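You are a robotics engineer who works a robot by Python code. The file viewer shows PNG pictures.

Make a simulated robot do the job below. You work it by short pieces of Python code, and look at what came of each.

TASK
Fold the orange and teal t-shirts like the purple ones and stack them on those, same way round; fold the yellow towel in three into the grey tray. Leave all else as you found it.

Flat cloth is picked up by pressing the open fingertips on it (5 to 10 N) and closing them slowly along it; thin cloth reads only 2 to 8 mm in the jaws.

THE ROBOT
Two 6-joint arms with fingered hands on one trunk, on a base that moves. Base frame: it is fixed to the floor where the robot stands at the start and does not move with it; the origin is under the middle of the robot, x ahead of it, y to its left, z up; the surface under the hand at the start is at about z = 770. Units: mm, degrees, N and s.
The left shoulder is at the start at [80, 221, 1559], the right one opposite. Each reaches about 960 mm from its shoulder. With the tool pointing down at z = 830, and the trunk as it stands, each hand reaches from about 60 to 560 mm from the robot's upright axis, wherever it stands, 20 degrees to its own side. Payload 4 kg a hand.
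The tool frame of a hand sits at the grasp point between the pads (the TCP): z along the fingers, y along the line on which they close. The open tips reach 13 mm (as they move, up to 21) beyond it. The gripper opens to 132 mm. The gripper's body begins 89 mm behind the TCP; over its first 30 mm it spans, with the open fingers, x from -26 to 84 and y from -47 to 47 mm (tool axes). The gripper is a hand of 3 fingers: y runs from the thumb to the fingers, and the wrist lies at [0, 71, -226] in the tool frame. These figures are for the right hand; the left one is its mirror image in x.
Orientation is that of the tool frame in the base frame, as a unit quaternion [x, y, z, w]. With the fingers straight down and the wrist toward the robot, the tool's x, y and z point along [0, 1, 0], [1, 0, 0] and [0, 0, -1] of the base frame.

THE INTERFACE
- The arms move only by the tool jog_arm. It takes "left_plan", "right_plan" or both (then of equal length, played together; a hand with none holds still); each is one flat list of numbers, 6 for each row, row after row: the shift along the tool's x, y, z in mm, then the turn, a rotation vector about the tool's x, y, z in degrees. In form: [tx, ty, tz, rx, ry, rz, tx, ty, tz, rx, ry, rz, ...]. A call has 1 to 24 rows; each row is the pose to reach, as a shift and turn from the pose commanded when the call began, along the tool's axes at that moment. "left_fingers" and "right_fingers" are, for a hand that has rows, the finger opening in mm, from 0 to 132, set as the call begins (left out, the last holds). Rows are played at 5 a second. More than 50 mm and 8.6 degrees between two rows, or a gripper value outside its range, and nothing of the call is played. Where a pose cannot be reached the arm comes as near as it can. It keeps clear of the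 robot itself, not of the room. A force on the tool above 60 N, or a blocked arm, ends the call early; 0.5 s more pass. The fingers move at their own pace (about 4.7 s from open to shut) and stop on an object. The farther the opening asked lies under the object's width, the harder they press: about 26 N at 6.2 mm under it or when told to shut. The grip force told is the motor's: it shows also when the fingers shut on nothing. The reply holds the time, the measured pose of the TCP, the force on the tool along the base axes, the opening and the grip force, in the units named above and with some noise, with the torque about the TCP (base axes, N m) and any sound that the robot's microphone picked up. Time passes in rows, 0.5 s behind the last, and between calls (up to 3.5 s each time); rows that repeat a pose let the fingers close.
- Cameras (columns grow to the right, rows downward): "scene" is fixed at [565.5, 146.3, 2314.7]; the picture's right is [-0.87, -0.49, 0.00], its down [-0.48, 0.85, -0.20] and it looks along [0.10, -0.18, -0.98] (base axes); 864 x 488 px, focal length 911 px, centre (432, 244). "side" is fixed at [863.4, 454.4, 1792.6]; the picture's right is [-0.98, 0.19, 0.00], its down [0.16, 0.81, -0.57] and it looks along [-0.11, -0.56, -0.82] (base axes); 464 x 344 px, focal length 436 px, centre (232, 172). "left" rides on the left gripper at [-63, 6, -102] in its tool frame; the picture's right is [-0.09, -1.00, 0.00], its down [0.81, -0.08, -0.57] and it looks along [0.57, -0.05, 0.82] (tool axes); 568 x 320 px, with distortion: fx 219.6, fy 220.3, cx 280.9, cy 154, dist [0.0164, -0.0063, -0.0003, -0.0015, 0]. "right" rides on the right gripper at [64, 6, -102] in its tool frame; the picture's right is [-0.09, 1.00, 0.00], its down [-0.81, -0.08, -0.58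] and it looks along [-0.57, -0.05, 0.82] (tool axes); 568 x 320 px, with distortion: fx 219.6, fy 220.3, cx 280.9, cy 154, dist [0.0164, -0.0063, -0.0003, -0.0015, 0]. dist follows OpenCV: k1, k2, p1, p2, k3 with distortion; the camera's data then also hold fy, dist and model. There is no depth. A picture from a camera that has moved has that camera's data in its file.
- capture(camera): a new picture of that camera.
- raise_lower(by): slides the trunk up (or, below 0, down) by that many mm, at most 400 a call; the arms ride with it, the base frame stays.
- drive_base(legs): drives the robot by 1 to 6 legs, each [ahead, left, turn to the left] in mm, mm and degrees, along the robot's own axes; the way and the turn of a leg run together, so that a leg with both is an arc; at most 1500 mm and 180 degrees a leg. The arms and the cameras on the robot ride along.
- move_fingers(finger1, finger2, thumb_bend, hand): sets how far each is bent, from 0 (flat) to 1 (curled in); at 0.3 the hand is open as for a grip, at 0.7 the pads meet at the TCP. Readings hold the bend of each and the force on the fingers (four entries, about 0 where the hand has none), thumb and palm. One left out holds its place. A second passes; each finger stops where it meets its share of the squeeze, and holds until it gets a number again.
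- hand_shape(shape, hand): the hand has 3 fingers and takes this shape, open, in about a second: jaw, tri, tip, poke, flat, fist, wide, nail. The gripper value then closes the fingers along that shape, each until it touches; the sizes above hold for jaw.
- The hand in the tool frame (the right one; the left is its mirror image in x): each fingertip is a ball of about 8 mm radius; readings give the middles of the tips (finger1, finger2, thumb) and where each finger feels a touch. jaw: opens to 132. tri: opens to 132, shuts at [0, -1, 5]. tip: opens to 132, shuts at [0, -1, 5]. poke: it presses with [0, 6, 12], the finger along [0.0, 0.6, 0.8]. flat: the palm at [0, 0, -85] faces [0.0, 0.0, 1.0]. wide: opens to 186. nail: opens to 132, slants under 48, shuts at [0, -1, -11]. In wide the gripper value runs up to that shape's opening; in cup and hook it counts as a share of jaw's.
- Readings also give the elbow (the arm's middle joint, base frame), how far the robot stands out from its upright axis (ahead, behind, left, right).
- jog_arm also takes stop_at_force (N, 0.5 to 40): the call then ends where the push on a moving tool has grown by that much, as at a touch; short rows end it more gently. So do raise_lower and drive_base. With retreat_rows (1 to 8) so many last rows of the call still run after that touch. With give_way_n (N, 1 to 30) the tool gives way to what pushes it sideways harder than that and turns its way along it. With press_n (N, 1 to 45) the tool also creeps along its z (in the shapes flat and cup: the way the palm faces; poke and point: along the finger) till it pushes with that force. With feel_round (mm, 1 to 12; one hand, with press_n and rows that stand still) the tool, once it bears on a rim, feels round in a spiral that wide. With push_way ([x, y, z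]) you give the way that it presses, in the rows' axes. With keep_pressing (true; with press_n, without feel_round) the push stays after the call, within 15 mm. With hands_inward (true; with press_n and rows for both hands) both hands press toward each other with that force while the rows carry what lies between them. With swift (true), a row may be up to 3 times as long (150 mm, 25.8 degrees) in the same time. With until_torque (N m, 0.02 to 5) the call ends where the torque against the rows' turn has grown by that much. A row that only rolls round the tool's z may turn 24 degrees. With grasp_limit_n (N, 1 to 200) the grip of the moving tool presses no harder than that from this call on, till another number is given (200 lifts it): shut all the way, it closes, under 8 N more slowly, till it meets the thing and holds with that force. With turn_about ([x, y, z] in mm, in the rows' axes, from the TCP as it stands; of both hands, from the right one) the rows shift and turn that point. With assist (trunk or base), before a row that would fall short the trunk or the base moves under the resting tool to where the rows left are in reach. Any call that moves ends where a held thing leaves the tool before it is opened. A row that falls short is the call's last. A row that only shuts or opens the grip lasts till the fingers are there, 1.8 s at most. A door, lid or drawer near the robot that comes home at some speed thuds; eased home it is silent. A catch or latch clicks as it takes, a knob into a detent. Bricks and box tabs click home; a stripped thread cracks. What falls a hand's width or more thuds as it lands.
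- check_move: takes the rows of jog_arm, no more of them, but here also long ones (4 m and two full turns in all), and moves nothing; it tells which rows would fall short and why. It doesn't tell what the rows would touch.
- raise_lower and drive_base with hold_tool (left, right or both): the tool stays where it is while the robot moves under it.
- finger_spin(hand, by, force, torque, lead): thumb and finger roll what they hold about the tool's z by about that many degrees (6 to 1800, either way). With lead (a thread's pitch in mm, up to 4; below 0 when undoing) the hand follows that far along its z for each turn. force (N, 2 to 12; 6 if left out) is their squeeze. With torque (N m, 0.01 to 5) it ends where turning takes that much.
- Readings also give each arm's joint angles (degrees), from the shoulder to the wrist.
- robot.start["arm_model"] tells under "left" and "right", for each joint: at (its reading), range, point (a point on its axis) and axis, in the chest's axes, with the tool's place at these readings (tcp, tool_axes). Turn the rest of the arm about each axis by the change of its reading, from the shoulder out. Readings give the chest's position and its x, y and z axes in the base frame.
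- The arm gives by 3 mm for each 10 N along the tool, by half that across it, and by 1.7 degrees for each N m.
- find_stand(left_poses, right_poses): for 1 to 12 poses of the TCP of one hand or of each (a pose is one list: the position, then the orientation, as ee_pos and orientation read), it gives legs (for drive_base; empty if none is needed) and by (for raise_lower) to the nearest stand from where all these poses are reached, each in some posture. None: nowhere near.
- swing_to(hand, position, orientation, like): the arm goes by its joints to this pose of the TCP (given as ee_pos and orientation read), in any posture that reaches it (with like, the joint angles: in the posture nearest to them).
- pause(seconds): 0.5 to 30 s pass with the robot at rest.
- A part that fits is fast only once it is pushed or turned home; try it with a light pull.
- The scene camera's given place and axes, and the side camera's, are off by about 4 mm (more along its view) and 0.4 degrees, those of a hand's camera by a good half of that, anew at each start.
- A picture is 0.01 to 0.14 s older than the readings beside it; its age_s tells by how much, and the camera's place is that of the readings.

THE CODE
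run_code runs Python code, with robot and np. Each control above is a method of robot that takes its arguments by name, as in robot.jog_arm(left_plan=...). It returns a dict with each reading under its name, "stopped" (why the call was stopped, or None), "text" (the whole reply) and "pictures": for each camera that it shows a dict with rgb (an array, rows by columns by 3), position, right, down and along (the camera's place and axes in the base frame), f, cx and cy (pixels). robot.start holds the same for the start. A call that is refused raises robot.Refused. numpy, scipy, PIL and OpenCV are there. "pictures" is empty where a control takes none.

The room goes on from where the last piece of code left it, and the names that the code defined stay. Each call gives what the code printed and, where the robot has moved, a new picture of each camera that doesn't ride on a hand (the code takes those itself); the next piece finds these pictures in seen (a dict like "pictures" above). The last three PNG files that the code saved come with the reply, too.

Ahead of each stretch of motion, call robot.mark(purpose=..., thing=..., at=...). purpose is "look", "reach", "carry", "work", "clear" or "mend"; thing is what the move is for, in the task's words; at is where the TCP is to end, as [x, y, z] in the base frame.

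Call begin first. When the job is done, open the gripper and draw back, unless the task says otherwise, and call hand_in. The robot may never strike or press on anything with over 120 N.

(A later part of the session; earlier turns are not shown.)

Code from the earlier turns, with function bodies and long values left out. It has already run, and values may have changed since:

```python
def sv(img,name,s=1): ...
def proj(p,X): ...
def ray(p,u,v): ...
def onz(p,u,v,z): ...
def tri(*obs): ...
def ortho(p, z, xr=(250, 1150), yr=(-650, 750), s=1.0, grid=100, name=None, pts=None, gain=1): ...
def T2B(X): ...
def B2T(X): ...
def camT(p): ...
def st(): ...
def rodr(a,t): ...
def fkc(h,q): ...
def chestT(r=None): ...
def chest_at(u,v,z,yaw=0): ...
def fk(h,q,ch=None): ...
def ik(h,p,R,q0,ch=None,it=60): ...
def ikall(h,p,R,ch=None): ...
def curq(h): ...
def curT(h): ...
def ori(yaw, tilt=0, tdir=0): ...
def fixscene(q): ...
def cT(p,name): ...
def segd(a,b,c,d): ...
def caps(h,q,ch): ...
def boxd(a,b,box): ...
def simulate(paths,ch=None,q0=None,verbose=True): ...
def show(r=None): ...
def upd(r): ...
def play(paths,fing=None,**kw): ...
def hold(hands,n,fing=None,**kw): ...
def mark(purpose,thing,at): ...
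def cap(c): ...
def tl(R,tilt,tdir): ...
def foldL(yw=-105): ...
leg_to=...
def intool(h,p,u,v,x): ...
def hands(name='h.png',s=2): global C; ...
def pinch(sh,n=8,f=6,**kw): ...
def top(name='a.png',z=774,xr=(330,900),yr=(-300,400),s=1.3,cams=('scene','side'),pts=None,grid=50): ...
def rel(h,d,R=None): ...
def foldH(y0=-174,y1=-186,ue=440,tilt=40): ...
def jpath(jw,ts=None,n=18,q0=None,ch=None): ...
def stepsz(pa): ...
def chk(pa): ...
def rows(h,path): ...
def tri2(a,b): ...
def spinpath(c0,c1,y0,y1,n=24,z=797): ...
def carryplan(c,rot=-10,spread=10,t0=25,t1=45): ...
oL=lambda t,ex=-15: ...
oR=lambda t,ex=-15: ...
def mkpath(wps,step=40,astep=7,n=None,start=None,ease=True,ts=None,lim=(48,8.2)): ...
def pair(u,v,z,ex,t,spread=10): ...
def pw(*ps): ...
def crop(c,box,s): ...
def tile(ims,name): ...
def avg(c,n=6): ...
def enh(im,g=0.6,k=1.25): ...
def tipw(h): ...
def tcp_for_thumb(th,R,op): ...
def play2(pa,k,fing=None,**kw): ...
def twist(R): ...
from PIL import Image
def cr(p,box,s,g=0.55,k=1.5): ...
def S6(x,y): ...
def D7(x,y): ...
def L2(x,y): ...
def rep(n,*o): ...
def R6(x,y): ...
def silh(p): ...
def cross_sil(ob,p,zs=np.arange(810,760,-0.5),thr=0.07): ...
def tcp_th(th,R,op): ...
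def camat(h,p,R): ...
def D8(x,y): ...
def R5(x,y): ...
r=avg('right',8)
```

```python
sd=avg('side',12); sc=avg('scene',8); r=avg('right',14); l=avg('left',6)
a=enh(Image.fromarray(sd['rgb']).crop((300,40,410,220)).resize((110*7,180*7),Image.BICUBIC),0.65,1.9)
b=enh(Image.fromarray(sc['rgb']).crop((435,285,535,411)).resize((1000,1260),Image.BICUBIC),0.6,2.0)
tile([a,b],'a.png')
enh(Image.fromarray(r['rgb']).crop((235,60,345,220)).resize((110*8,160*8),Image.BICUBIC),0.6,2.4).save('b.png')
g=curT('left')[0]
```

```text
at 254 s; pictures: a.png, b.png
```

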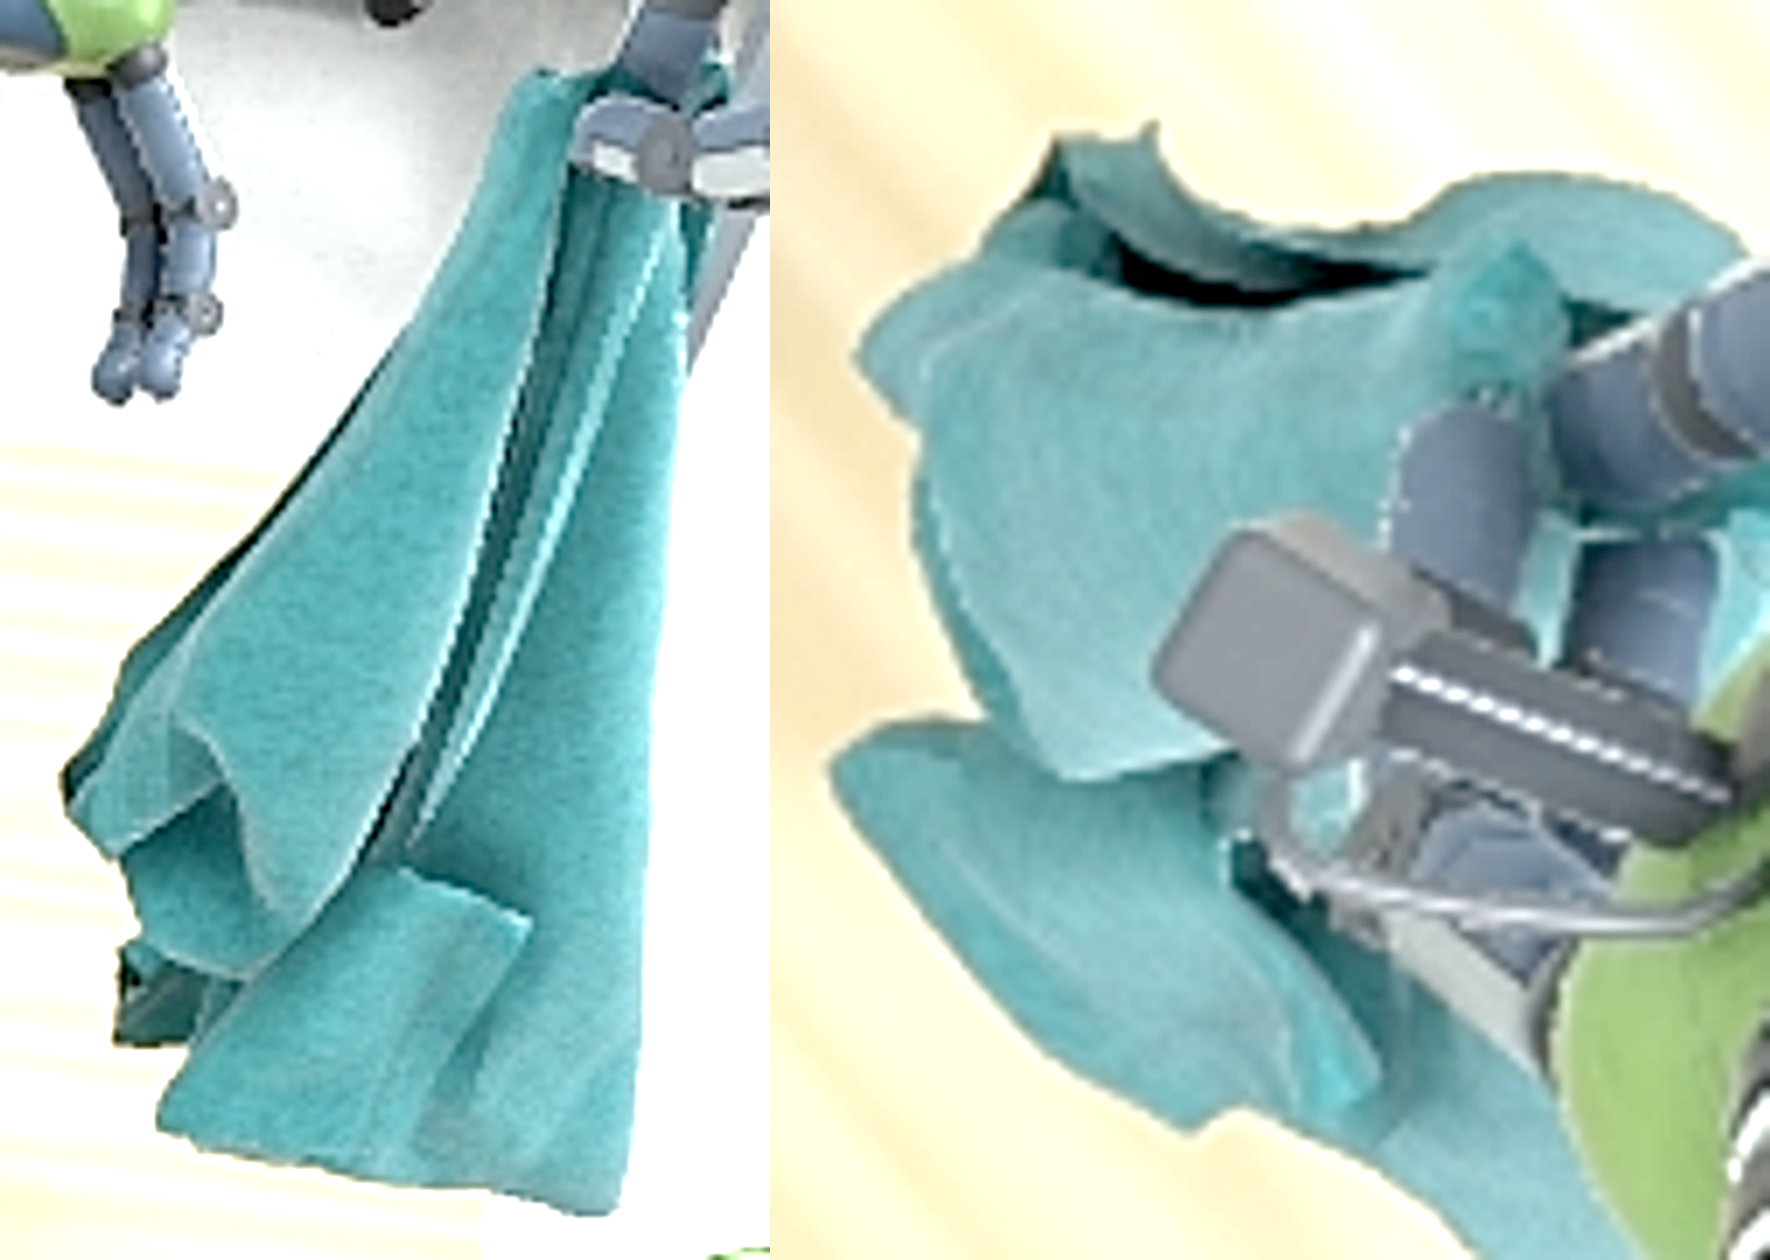

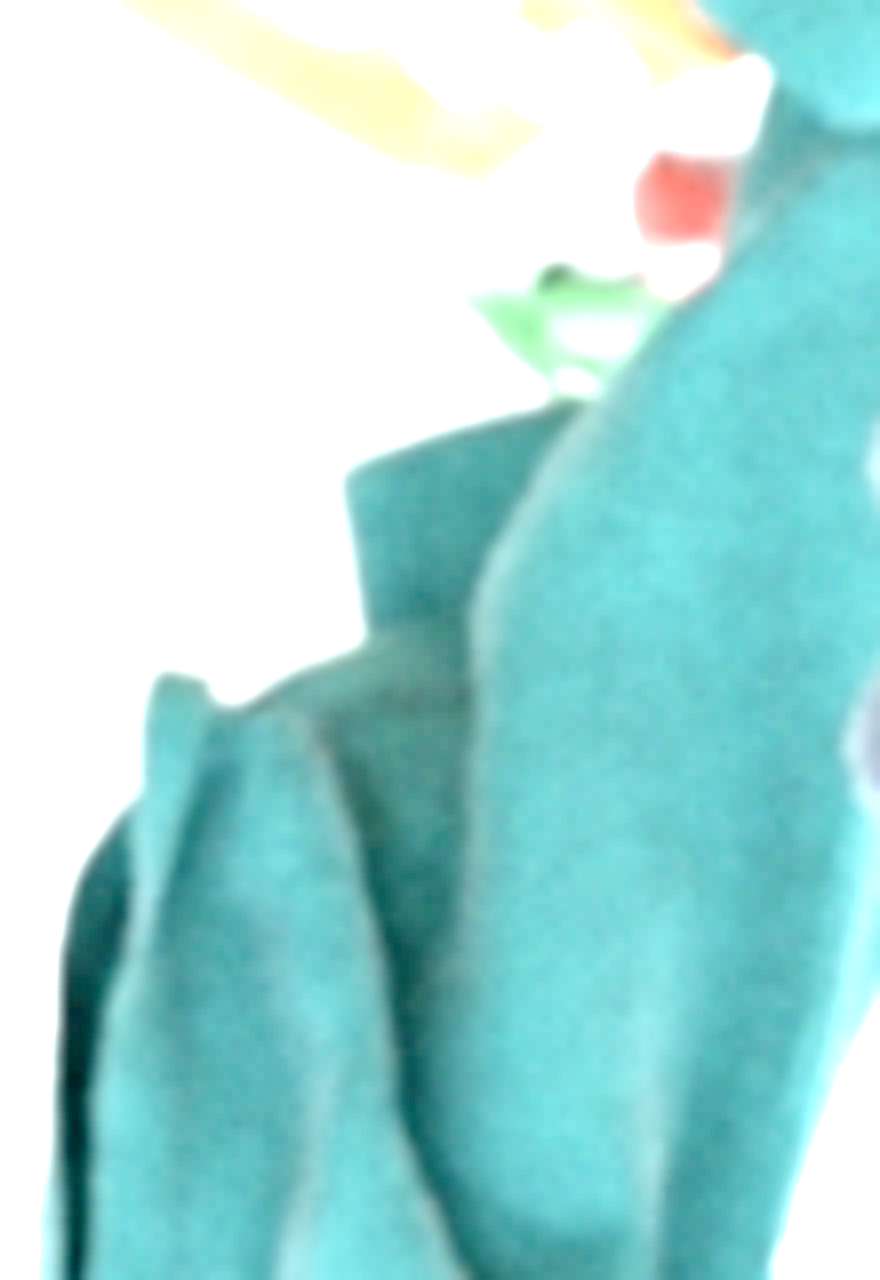

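```python
def D7(x,y): return (sd,300+x/7-.43,40+y/7-.43)
def S10(x,y): return (sc,435+(x-770)/10-.45,285+y/10-.45)
def R8(x,y): return (r,235+x/8-.44,60+y/8-.44)
def R4(x,y): return (r,160+x/4-.375,y/4-.375)
g=tipw('left').mean(0); print(g)
rep('armpit R',D7(408,862),S10(1232,850))
rep('sleeve corner',D7(160,1125),S10(832,770),R8(348,475))
rep('sleeve underarm tip',D7(530,915),S10(1375,1085))
A=rep('A',S10(1057,135),R8(170,675))
rep('A2',S10(1152,125),R8(170,675))
rep('A2b',S10(1152,125),R8(130,930))
rep('A2c',S10(1152,125),R8(105,1010))
B=rep('B',S10(857,358),D7(115,858))
rep('lobe',S10(1065,775),D7(295,925))
print('A in side',(proj(sd,A)-[300,40])*7,'B in right',(proj(r,B)-[235,60])*8)
for v in (150,170,190,210):
    d=ray(*R4(700,308)); X=r['position']+d*(v-r['position'][1])/d[1]; print('armpitL',X.round(),np.linalg.norm(X-g).round())
```

```text
[ 491.26666667  214.3        1360.06666667]
armpit R [ 488.7  246.1 1143.9] [0.3, 0.3] dist 219.0
sleeve corner [ 533.3  273.1 1038.7] [0.2, 0.8, 0.6] dist 329.0
sleeve underarm tip [ 454.4  249.  1133.9] [0.1, 0.1] dist 232.0
A [ 578.   200.6 1097.7] [1.8, 1.8] dist 277.0
A2 [ 575.8  190.9 1098.3] [3.0, 3.0] dist 276.0
A2b [ 570.1  195.6 1137.1] [0.7, 0.7] dist 237.0
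A2c [ 569.2  197.4 1150. ] [0.9, 0.9] dist 225.0
B [ 566.   244.5 1124.4] [3.9, 3.9] dist 249.0
lobe [ 511.4  254.7 1119.4] [1.0, 1.0] dist 245.0
A in side [ 58.14811964 775.79623699] B in right [100.4592475  830.10150302]
armpitL [525. 150. 996.] 371.0
armpitL [514. 170. 984.] 379.0
armpitL [502. 190. 973.] 388.0
armpitL [490. 210. 961.] 399.0
at 254 s; pictures: none, as the robot has not moved
```

```python
RG=ori(-95,36,88)
pg=np.array([565,198,1108.])
print(ik('right',pg,RG,curq('right')))
pa=mkpath({'right':[((622,130,1112),ori(-115,43,92)),(pg+[45,-2,2],RG)]},step=28)
pa_={'right':pa['right']+[(pg,RG)]}
_,em,mar,wo=simulate(pa_)
mark('reach','teal t-shirt',pg)
if em['right']<1 and chk(pa):
    play(pa,fing={'right':32})
    show(); hands(); r=avg('right',8); sc=avg('scene',4); l=avg('left',4); sd=avg('side',6)
    enh(Image.fromarray(r['rgb']).crop((160,60,420,300)).resize((260*5,240*5),Image.BICUBIC),0.55,1.6).save('a.png')
    print(tipw('right'))
```

```text
(array([-21.81157945,  29.02376001,  65.82254869,  72.38220909,
       -66.28927294, 103.65838346]), 0.0247215531280669)
 rows 11 ikerr {'right': 0.3} margin {'right': (30, 5, 0)} jump {'right': 14} clear {('right', 'shelf'): (45, 'cam', 5), ('right', 'tray'): (58, 'cam', 6)} qend {'right': [-22, 29, 66, 72, -66, 104]}
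every row is in reach
left T [ 488.6  215.2 1364.7] z [ 0.46 -0.08 -0.88] yaw 112 F [-0.3 -0.2 -0.2] gap 0.0 grip 12.2 ff [0.1, 0.0, 0.0, 0.0, 0.1, 0.0] tips [[-12.5, 3.7, 5.8], [12.3, 4.4, 5.3], [-0.5, -8.0, 4.3]] q [10, 22, 139, 50, -109, 137]
right T [ 610.   195.6 1110.5] z [ 0.02  0.59 -0.81] yaw -96 F [-0.1 -0.6  0.3] gap 31.8 grip 0.0 ff [0.1, 0.0, 0.0, 0.0, 0.1, 0.0] tips [[12.6, 24.8, 5.1], [-11.6, 22.8, 5.6], [0.5, -25.1, 4.4]] q [-20, 36, 54, 74, -67, 98]
t 257.7 chest [ -39.   21. 1567.] head 0.0 stopped None
[[ 620.6  177.7 1091.4]
 [ 596.7  181.4 1092.9]
 [ 612.6  218.3 1121.7]]
at 258 s; pictures: scene, side, h.png, a.png
```

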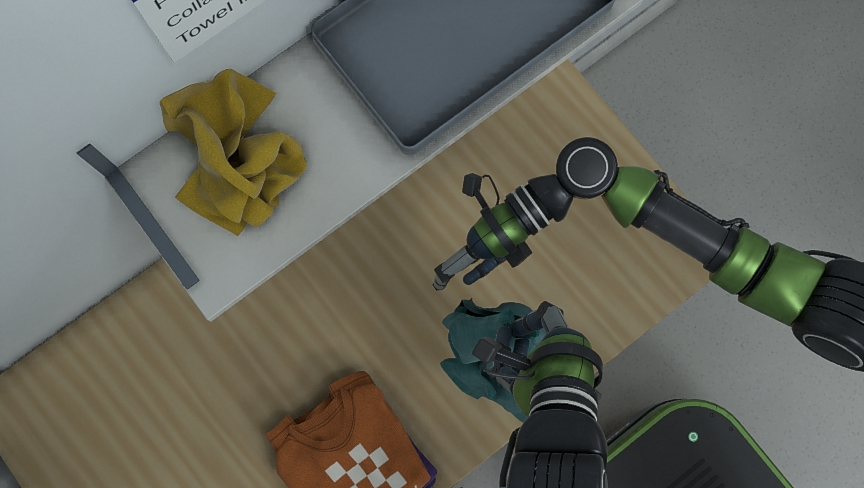

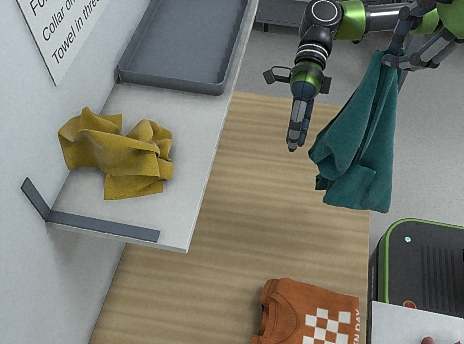

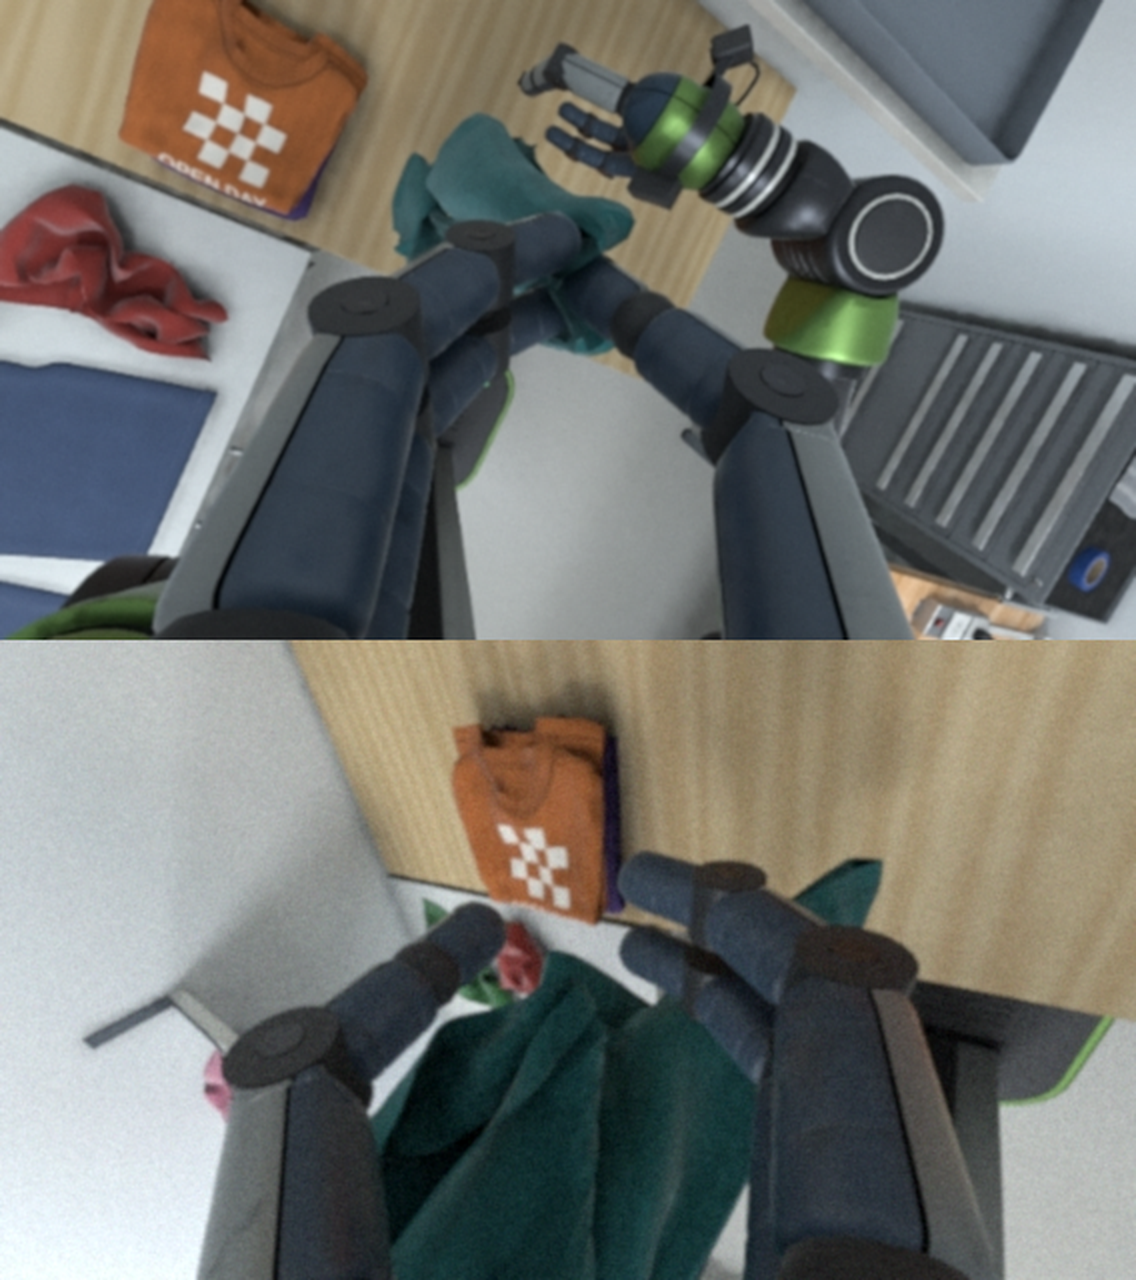

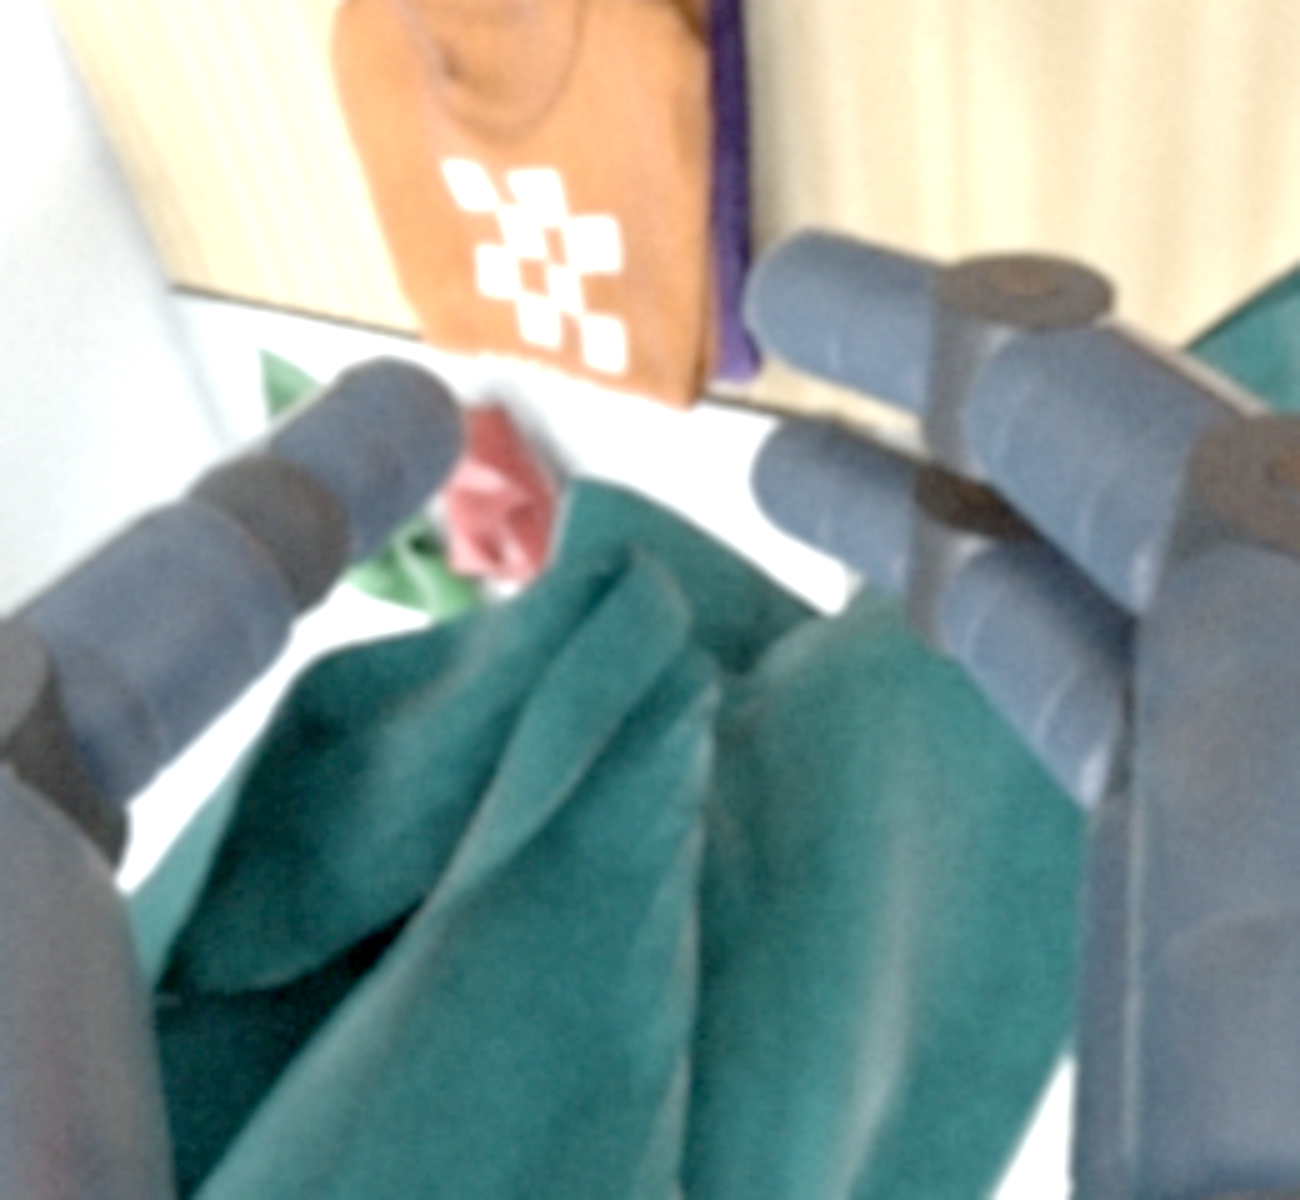

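```python
def R5(x,y): return (r,160+x/5-.4,60+y/5-.4)
enh(Image.fromarray(sc['rgb']).crop((435,285,495,335)).resize((1200,1000),Image.BICUBIC),0.6,2.0).save('a.png')
r=avg('right',12)
enh(Image.fromarray(r['rgb']).crop((215,140,345,260)).resize((1300,1200),Image.BICUBIC),0.7,2.8).save('b.png')
rep('A',S10(1057,135),R5(575,482),D7(62,780))
rep('A2',S10(1152,125),R5(688,605))
rep('B',S10(857,358),R5(315,660),D7(115,858))
rep('c',S10(1050,200),R5(500,600))
rep('c2',S10(1050,200),R5(630,560))
```

```text
A [ 582.3  206.7 1103. ] [5.8, 9.5, 4.5] dist 273.0
A2 [ 574.2  193.1 1103.8] [2.8, 2.8] dist 270.0
B [ 566.1  246.1 1128.2] [4.1, 0.7, 4.1] dist 246.0
c [ 575.3  213.1 1116.3] [5.1, 5.1] dist 258.0
c2 [ 574.   208.1 1098.1] [1.1, 1.1] dist 275.0
at 258 s; pictures: a.png, b.png
```

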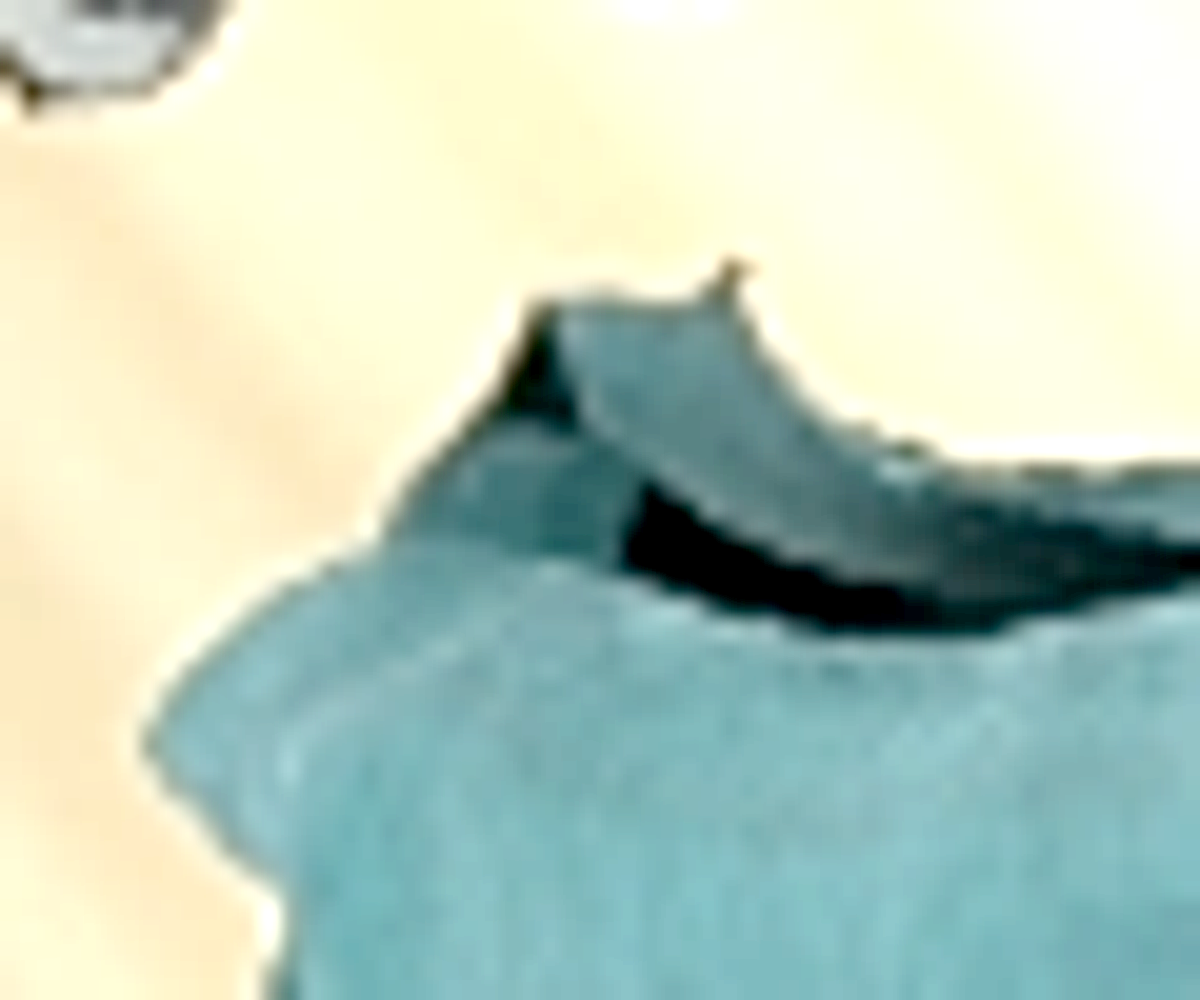

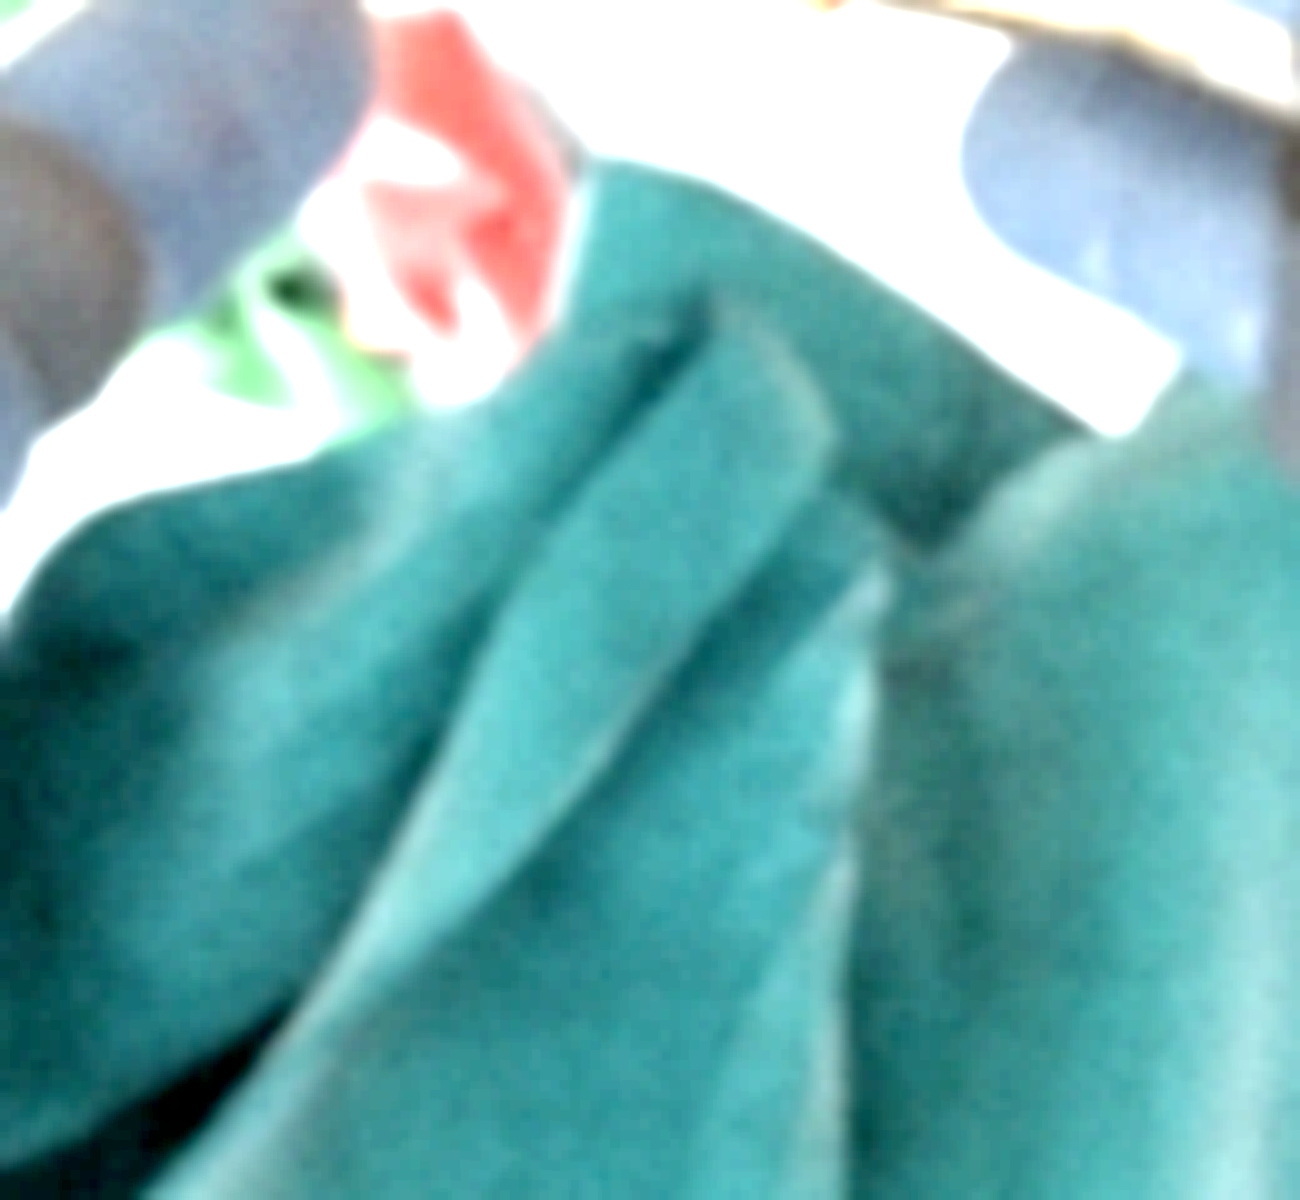

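```python
print((proj(r,np.array([533.3,273.1,1038.7]))-[160,60])*5)
p,R=curT('right')
pa=mkpath({'right':[((590,188,1110.5),R),((561,188,1110),R)]},step=12)
play(pa)
r0=cap('right')
pl=[(np.array([561,188+5*min(1,(i+1)/5),1110.]),R) for i in range(9)]
enh(Image.fromarray(r0['rgb']).crop((160,60,420,300)).resize((260*4,240*4),Image.BICUBIC),0.55,1.6).save('a.png')
sc=cap('scene'); enh(Image.fromarray(sc['rgb']).crop((425,255,545,365)).resize((120*8,110*8),Image.BICUBIC),0.6,1.8).save('b.png')
```

```text
[577.93139928 473.14551378]
at 260 s; pictures: scene, side, a.png, b.png
```

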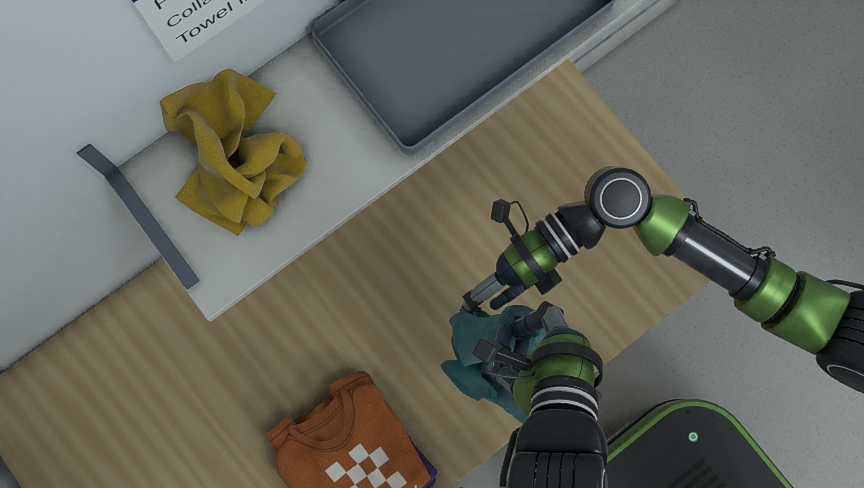

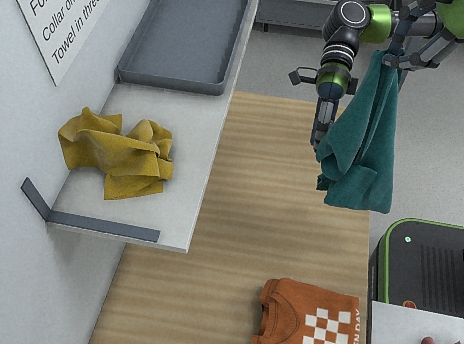

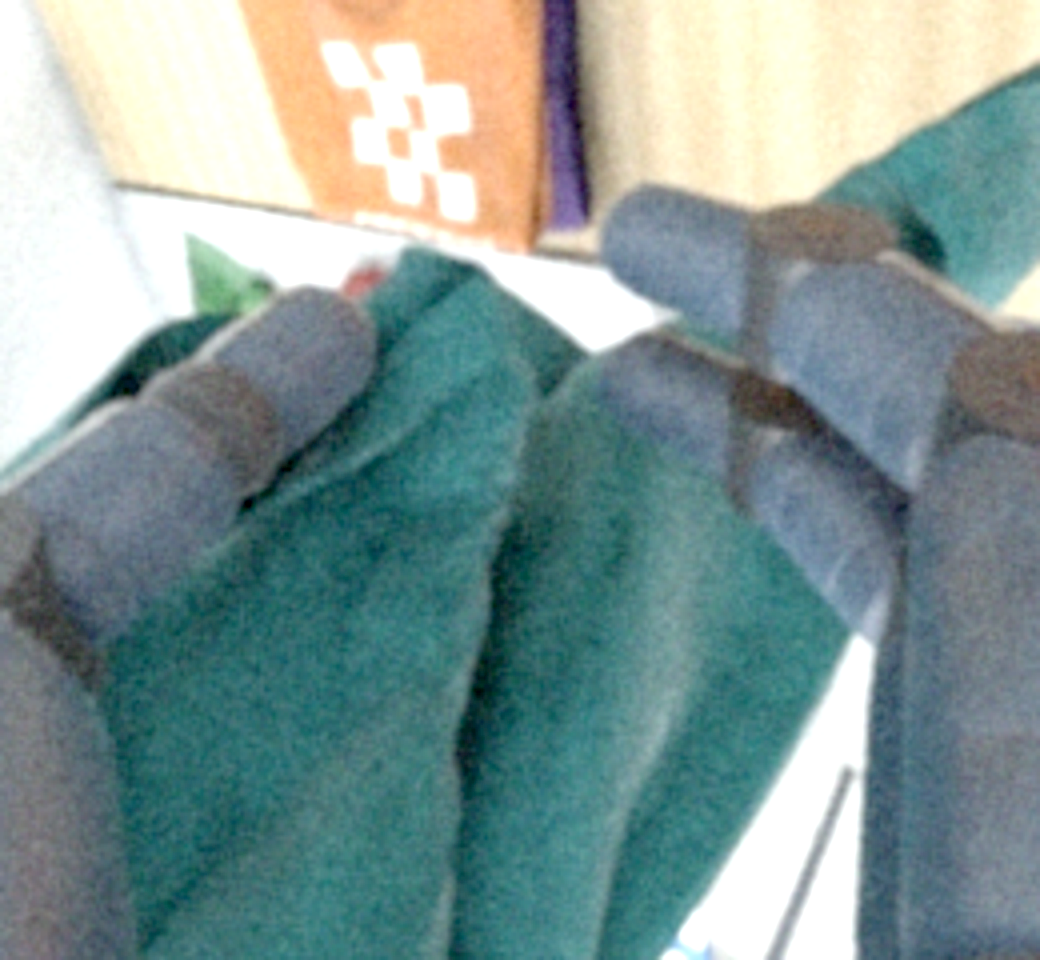

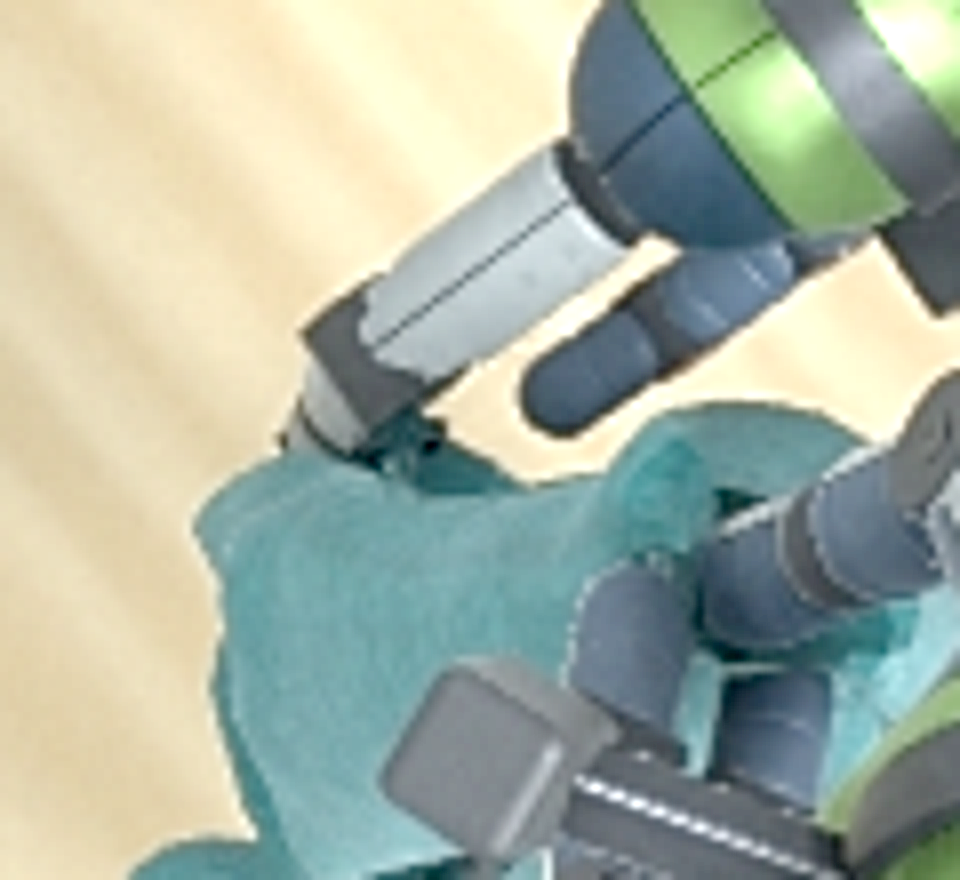

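```python
pa={'right':[(np.array([561,192,1108.5]),R),(np.array([560,197,1107.]),R),(np.array([559,198,1106.]),R)]}
play(pa)
r0=avg('right',8)
enh(Image.fromarray(r0['rgb']).crop((160,60,420,300)).resize((260*4,240*4),Image.BICUBIC),0.55,1.8).save('a.png')
sc=avg('scene',3); sd=avg('side',4)
tile([enh(Image.fromarray(sc['rgb']).crop((425,255,545,365)).resize((120*8,110*8),Image.BICUBIC),0.6,1.8),enh(Image.fromarray(sd['rgb']).crop((295,105,365,193)).resize((700,880),Image.BICUBIC),0.6,1.8)],'b.png')
```

```text
at 262 s; pictures: scene, side, a.png, b.png
```

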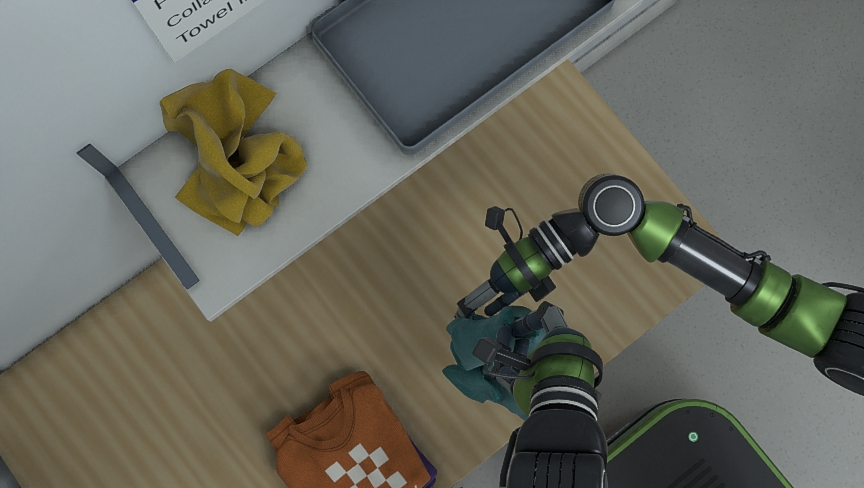

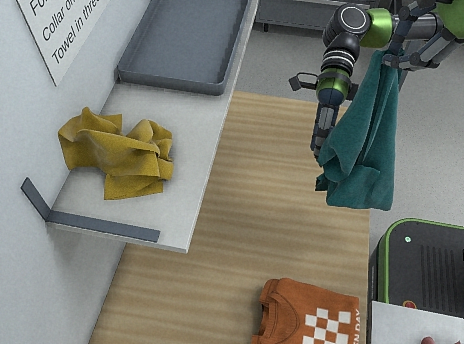

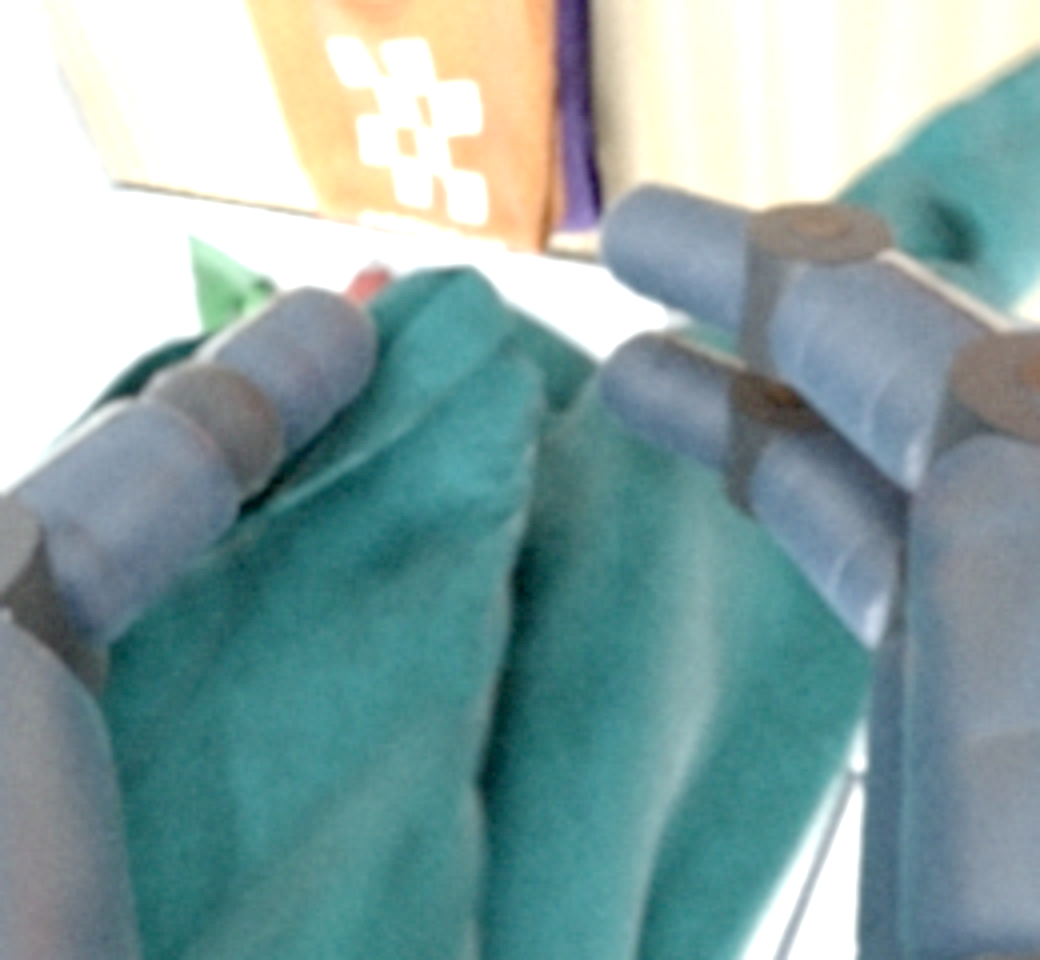

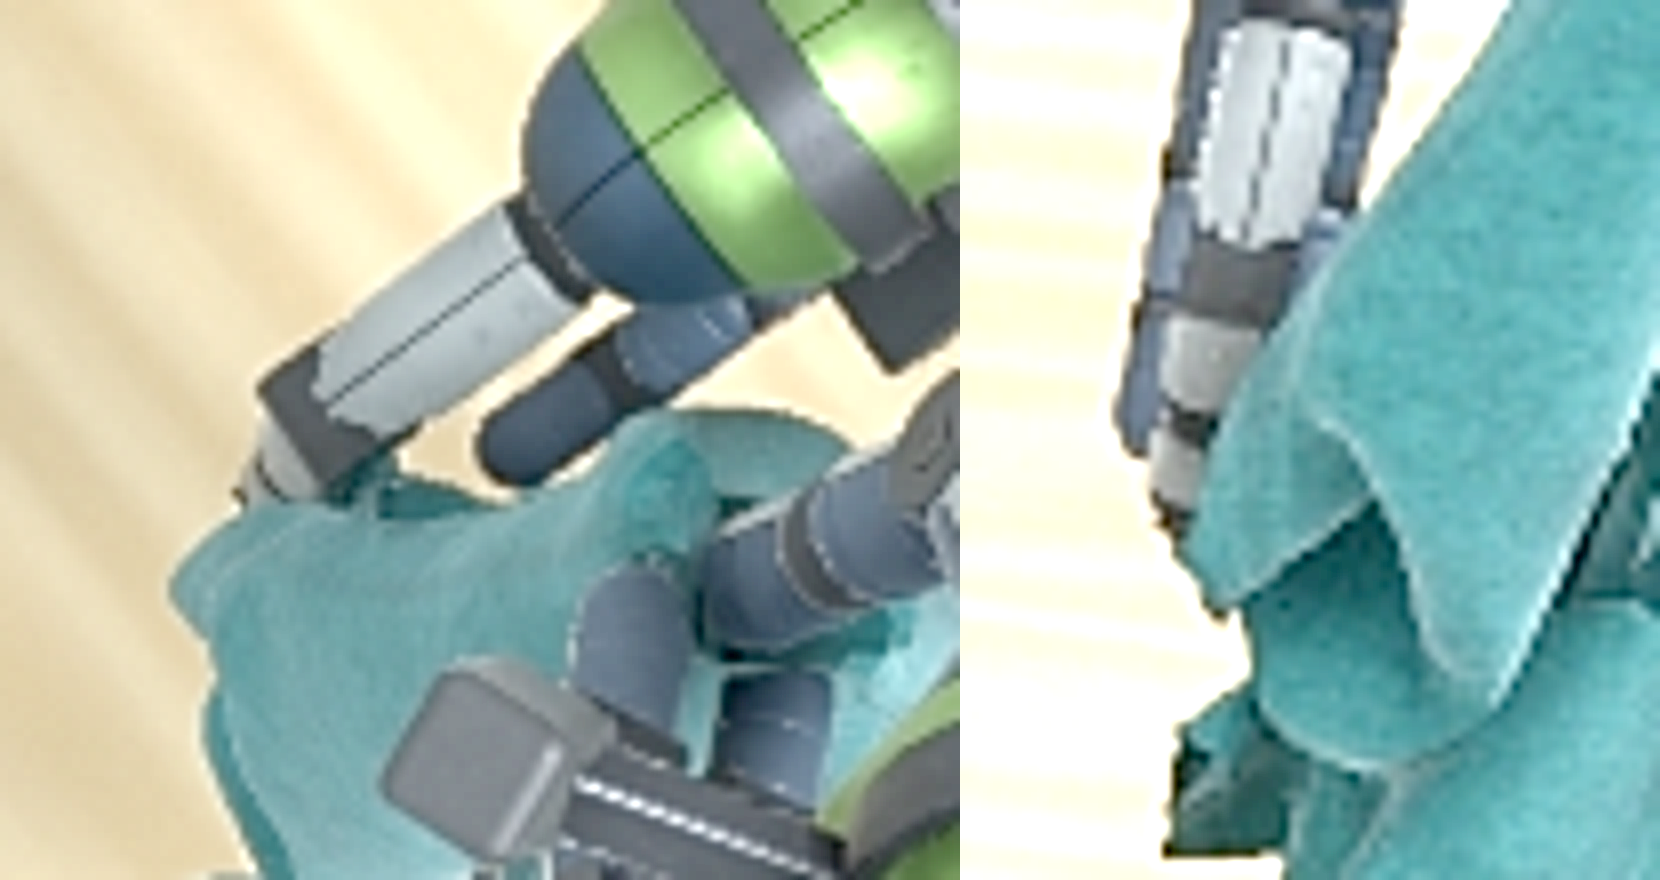

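```python
th=tipw('right')[2].astype(float); pl=[]
for i in range(10):
    op=max(0,32-5.6*(i+1)); s=min(1,(i+1)/3); Ri=ori(-95-22*s,36,88)
    pl.append((tcp_th(th+np.array([-2,-1,-4.])*s,Ri,op),Ri))
print(stepsz({'right':pl}))
play({'right':pl},fing={'right':0})
show()
r0=avg('right',8)
enh(Image.fromarray(r0['rgb']).crop((160,60,420,300)).resize((260*4,240*4),Image.BICUBIC),0.55,1.8).save('a.png')
sc=avg('scene',3); sd=avg('side',4)
tile([enh(Image.fromarray(sc['rgb']).crop((425,255,545,365)).resize((120*8,110*8),Image.BICUBIC),0.6,1.8),enh(Image.fromarray(sd['rgb']).crop((295,105,365,193)).resize((700,880),Image.BICUBIC),0.6,1.8)],'b.png')
```

```text
{'right': (4, np.float64(7.4), 'minz', 1107)}
left T [ 488.6  215.2 1364.7] z [ 0.46 -0.08 -0.88] yaw 112 F [-0.2 -0.6 -0.2] gap 0.0 grip 12.4 ff [0.1, 0.0, 0.0, 0.0, 0.0, 0.0] tips [[-12.5, 3.7, 5.8], [12.3, 4.4, 5.3], [-0.5, -8.0, 4.3]] q [10, 22, 139, 50, -109, 137]
right T [ 555.5  211.1 1112. ] z [ 0.02  0.59 -0.81] yaw -122 F [-0.3 -0.9  0.1] gap 0.0 grip 25.5 ff [0.0, 0.0, 0.1, 0.0, 0.0, 0.0] tips [[11.8, -2.6, 3.5], [-12.3, 6.3, 6.4], [0.0, -4.1, 4.7]] q [-25, 24, 75, 61, -52, 131]
t 264.3 chest [ -39.   21. 1567.] head 0.0 stopped None
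at 265 s; pictures: scene, side, a.png, b.png
```

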